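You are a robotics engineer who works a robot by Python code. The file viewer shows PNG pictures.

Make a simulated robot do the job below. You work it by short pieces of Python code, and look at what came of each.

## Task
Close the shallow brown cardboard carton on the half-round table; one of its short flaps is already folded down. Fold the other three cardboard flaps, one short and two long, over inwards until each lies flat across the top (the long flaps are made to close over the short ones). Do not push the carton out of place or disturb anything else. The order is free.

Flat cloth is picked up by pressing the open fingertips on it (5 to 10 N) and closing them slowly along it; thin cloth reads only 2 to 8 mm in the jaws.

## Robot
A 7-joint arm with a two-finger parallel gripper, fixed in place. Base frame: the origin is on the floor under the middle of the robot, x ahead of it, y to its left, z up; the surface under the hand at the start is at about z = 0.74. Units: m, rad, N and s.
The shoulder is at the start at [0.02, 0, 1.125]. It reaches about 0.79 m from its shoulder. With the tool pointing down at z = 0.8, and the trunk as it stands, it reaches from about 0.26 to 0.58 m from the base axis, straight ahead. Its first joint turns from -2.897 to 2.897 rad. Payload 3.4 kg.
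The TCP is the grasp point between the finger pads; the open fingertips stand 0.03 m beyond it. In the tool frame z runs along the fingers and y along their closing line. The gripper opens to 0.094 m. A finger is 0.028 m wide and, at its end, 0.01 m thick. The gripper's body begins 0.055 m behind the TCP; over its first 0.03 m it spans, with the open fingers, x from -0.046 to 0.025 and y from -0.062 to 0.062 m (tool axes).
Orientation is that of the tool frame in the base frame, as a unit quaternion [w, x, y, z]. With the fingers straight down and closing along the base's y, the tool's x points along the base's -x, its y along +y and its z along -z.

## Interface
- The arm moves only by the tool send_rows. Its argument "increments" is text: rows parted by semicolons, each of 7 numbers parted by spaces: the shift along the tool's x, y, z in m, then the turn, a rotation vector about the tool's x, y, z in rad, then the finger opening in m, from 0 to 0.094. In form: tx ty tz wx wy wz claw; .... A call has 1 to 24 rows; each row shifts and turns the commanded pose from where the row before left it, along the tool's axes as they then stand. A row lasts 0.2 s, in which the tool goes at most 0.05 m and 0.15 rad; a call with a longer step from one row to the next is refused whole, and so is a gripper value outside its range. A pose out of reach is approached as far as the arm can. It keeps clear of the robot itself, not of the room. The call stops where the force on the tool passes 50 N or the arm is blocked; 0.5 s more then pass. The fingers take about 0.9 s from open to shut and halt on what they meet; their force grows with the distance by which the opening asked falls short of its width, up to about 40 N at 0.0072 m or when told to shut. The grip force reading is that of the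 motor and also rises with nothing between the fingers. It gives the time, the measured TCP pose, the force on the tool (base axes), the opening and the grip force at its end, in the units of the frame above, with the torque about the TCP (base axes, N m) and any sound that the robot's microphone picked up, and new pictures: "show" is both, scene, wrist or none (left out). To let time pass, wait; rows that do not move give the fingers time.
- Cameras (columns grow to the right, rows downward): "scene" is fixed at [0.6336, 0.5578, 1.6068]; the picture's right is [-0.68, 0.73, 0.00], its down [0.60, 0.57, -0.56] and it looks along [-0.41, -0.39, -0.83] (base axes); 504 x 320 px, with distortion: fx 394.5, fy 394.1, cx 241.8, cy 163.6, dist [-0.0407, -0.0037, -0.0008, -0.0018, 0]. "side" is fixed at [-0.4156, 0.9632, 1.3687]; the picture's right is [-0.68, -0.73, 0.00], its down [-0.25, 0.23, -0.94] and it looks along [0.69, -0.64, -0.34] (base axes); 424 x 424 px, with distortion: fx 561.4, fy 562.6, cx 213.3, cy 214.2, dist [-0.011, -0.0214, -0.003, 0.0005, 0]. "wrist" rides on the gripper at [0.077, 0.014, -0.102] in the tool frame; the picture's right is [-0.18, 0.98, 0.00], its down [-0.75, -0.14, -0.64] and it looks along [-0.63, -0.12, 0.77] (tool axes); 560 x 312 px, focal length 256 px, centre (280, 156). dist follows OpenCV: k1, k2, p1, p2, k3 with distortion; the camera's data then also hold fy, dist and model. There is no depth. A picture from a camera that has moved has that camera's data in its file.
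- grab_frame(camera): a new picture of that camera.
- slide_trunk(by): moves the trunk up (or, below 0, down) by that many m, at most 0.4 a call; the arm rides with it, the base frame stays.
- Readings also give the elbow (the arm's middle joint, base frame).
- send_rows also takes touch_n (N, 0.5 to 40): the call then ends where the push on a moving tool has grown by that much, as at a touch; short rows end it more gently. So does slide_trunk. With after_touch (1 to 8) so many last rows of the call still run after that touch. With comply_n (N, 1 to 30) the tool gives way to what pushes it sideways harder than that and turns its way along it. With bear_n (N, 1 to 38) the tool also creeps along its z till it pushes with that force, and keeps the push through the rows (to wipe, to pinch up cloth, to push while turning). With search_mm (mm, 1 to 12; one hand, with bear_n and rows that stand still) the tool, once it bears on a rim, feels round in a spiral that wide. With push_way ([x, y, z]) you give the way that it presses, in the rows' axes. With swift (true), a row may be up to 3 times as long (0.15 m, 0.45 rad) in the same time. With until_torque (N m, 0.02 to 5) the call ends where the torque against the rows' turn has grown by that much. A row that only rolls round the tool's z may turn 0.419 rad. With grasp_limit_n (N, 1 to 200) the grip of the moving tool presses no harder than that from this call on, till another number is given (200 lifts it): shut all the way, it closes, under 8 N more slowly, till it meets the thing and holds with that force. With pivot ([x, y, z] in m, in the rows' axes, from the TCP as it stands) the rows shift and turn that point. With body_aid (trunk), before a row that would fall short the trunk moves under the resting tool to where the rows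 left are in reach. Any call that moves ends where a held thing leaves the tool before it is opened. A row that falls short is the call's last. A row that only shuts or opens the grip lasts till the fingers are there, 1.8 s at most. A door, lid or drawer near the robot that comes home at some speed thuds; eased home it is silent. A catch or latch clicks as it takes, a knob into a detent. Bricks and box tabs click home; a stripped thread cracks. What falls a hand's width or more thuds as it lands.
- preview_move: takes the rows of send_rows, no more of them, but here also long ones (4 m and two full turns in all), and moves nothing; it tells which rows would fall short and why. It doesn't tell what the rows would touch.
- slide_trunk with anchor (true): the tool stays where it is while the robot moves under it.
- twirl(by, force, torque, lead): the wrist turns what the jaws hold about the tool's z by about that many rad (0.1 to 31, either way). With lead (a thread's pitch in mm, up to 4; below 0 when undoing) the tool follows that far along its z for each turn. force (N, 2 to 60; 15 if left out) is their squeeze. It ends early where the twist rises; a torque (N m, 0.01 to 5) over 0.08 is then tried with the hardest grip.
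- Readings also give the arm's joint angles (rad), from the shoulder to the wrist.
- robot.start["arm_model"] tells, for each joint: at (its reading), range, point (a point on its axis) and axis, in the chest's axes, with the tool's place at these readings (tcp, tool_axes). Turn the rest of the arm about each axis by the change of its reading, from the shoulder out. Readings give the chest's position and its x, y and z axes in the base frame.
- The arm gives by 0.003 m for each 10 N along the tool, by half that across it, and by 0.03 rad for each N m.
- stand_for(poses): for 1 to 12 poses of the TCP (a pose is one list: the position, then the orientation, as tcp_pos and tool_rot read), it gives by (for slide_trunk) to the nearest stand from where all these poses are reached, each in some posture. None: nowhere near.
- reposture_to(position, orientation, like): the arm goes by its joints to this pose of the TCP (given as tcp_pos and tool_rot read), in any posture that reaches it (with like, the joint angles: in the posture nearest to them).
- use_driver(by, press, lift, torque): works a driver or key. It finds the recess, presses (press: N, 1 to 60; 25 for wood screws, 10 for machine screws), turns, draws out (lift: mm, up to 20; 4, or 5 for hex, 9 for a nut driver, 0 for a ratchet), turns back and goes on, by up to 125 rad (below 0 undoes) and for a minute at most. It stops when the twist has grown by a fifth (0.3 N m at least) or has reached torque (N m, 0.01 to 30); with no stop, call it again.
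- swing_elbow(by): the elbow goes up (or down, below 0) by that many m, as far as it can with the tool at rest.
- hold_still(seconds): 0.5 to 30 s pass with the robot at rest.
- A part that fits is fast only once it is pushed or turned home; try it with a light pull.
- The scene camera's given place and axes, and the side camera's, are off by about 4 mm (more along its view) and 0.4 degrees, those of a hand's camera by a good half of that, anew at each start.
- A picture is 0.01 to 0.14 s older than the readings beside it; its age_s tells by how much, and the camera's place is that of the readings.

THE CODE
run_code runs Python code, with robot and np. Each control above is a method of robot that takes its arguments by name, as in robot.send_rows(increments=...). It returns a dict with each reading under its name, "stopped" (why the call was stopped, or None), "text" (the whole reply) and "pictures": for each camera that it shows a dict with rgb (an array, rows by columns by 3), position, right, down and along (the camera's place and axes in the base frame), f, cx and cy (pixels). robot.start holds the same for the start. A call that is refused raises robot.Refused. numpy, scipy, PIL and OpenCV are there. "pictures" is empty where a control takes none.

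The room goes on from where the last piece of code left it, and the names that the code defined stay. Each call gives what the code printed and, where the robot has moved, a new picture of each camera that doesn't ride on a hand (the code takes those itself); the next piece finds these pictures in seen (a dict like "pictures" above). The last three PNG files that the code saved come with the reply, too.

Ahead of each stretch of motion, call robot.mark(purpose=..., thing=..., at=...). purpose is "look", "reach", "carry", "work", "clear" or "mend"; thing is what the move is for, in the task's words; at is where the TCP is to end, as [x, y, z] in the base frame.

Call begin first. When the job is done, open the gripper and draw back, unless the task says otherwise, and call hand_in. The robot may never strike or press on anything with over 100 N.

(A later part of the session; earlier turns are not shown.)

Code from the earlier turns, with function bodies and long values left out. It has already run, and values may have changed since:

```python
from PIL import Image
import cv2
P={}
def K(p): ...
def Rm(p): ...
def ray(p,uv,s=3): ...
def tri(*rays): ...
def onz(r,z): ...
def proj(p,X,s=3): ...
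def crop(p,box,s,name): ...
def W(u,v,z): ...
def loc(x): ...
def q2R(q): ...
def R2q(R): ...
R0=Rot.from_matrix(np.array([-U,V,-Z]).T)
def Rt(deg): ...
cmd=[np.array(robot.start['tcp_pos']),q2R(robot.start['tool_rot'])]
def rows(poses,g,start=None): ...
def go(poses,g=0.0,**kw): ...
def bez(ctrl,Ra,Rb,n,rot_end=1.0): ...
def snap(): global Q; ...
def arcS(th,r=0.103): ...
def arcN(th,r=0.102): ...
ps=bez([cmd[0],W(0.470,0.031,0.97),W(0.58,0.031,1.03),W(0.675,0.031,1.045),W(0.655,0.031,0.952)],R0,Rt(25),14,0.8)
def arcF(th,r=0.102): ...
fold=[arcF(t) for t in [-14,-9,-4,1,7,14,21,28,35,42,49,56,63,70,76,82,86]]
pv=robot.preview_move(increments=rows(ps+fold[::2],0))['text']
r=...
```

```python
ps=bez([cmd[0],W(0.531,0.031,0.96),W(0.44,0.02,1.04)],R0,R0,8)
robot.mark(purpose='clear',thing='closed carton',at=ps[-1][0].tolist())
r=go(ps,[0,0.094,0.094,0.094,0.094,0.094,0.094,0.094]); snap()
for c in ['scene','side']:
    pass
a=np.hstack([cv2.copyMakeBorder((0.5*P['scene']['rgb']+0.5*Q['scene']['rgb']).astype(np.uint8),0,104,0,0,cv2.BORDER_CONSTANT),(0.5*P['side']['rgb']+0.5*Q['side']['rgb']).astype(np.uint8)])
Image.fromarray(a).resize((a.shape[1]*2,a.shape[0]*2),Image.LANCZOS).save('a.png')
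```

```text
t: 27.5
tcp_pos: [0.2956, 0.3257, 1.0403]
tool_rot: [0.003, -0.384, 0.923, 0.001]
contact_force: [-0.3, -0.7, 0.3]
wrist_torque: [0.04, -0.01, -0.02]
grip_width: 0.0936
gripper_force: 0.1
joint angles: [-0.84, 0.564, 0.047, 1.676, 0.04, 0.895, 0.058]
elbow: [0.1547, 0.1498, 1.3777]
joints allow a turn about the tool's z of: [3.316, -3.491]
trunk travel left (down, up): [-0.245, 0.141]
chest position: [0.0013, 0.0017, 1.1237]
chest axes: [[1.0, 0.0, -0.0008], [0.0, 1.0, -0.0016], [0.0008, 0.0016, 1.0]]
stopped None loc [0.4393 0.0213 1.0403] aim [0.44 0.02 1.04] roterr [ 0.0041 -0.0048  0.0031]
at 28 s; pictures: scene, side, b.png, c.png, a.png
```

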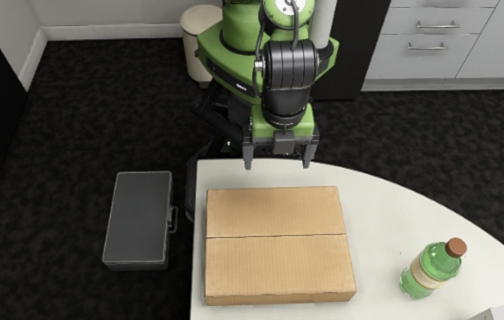

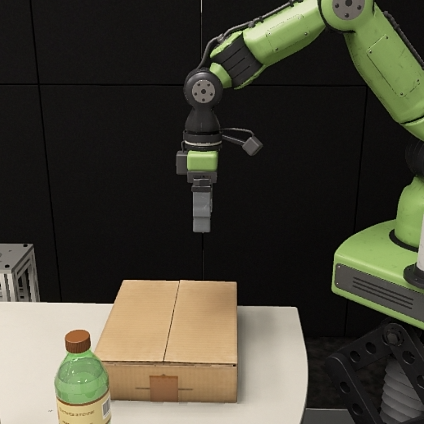

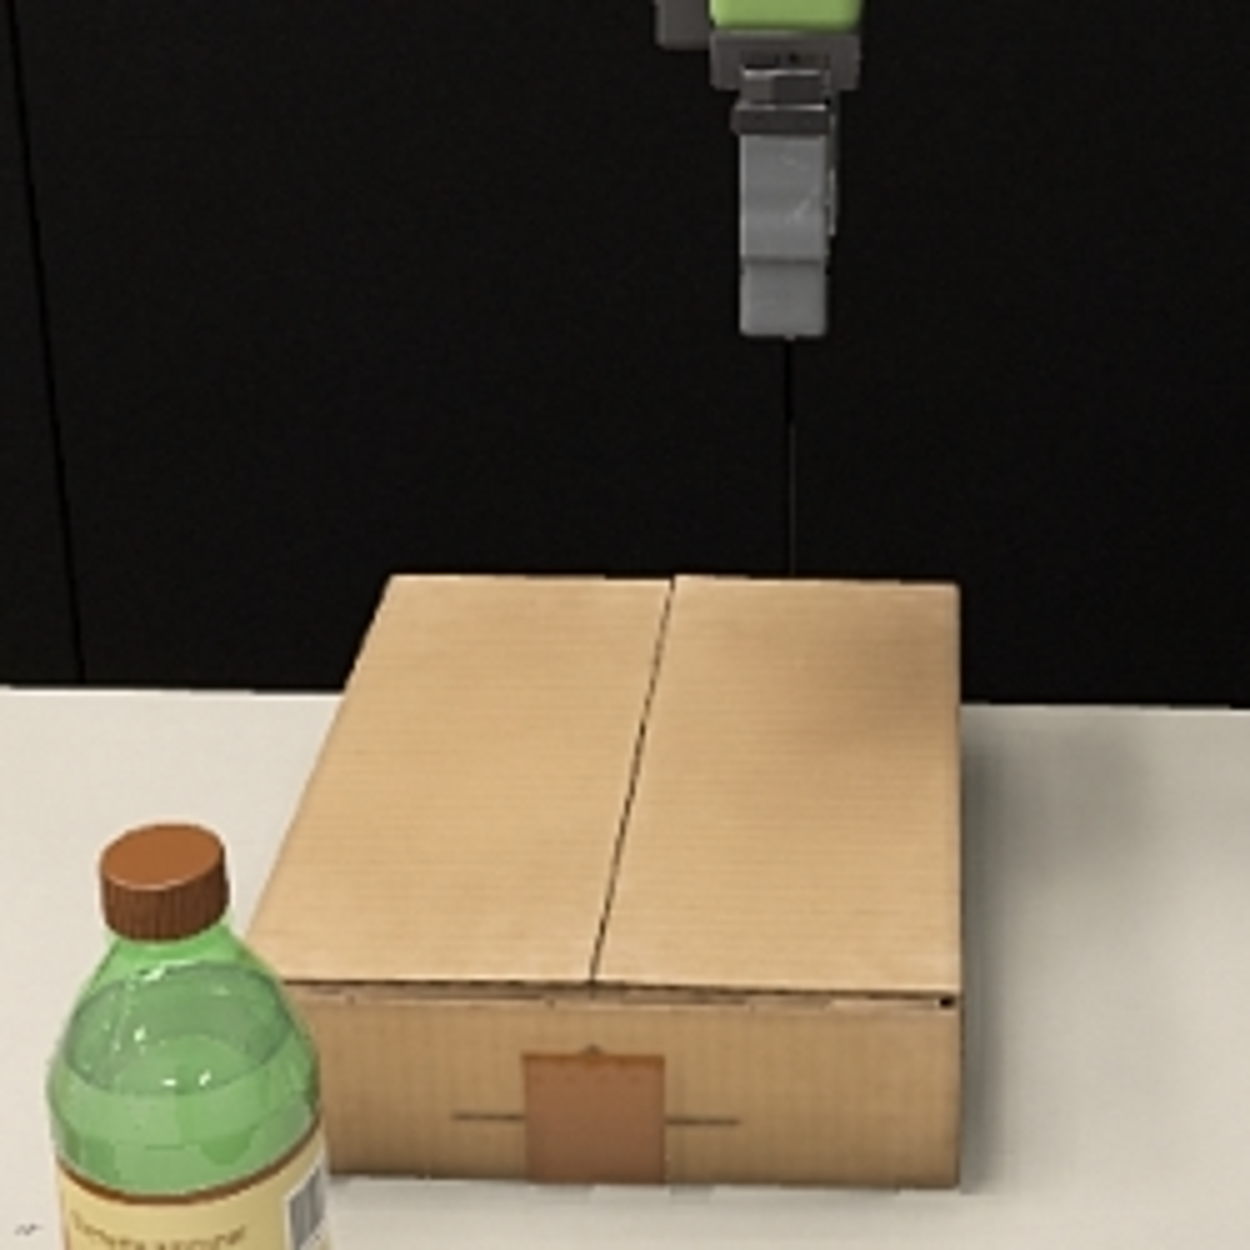

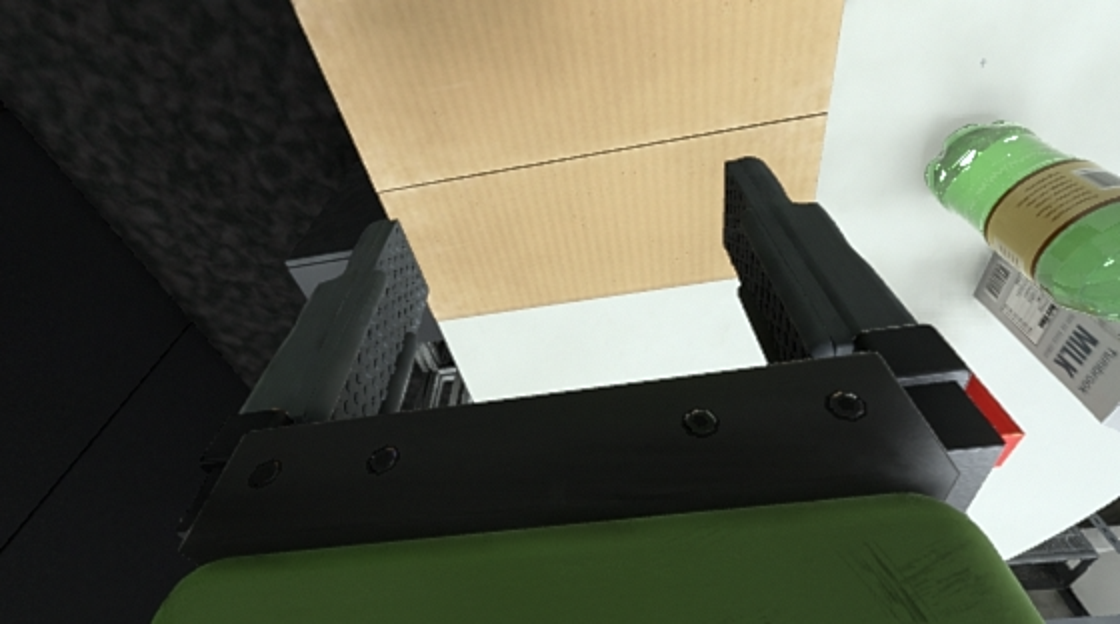

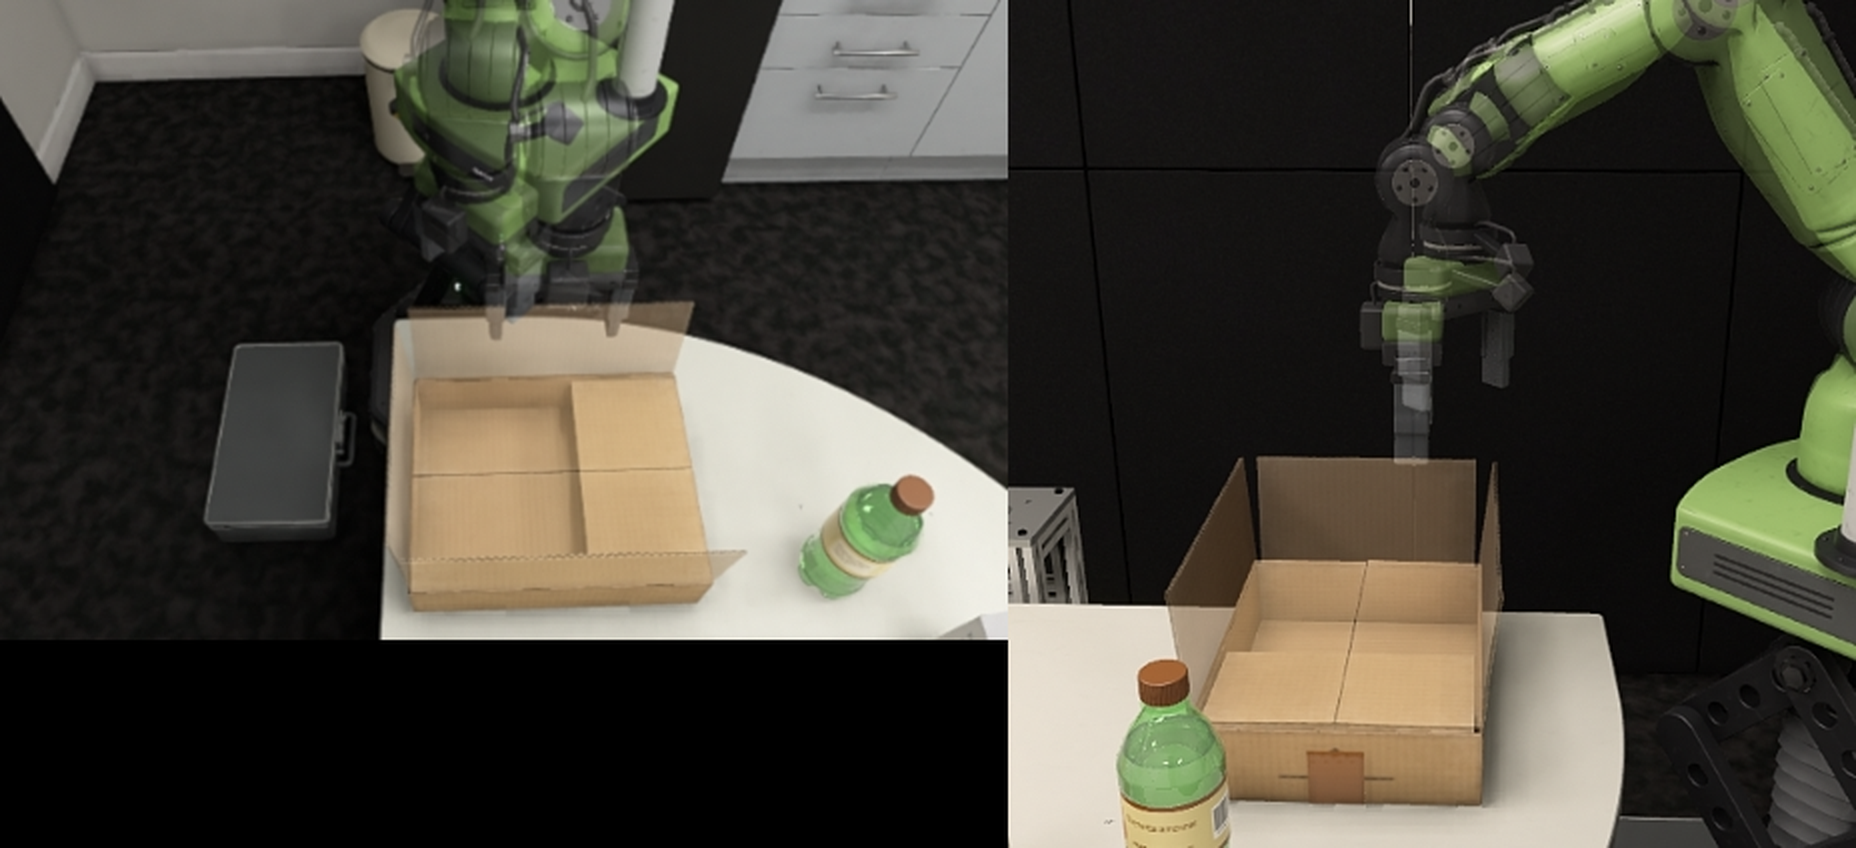

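Request:
hand_in()

```text
Handed in.
```

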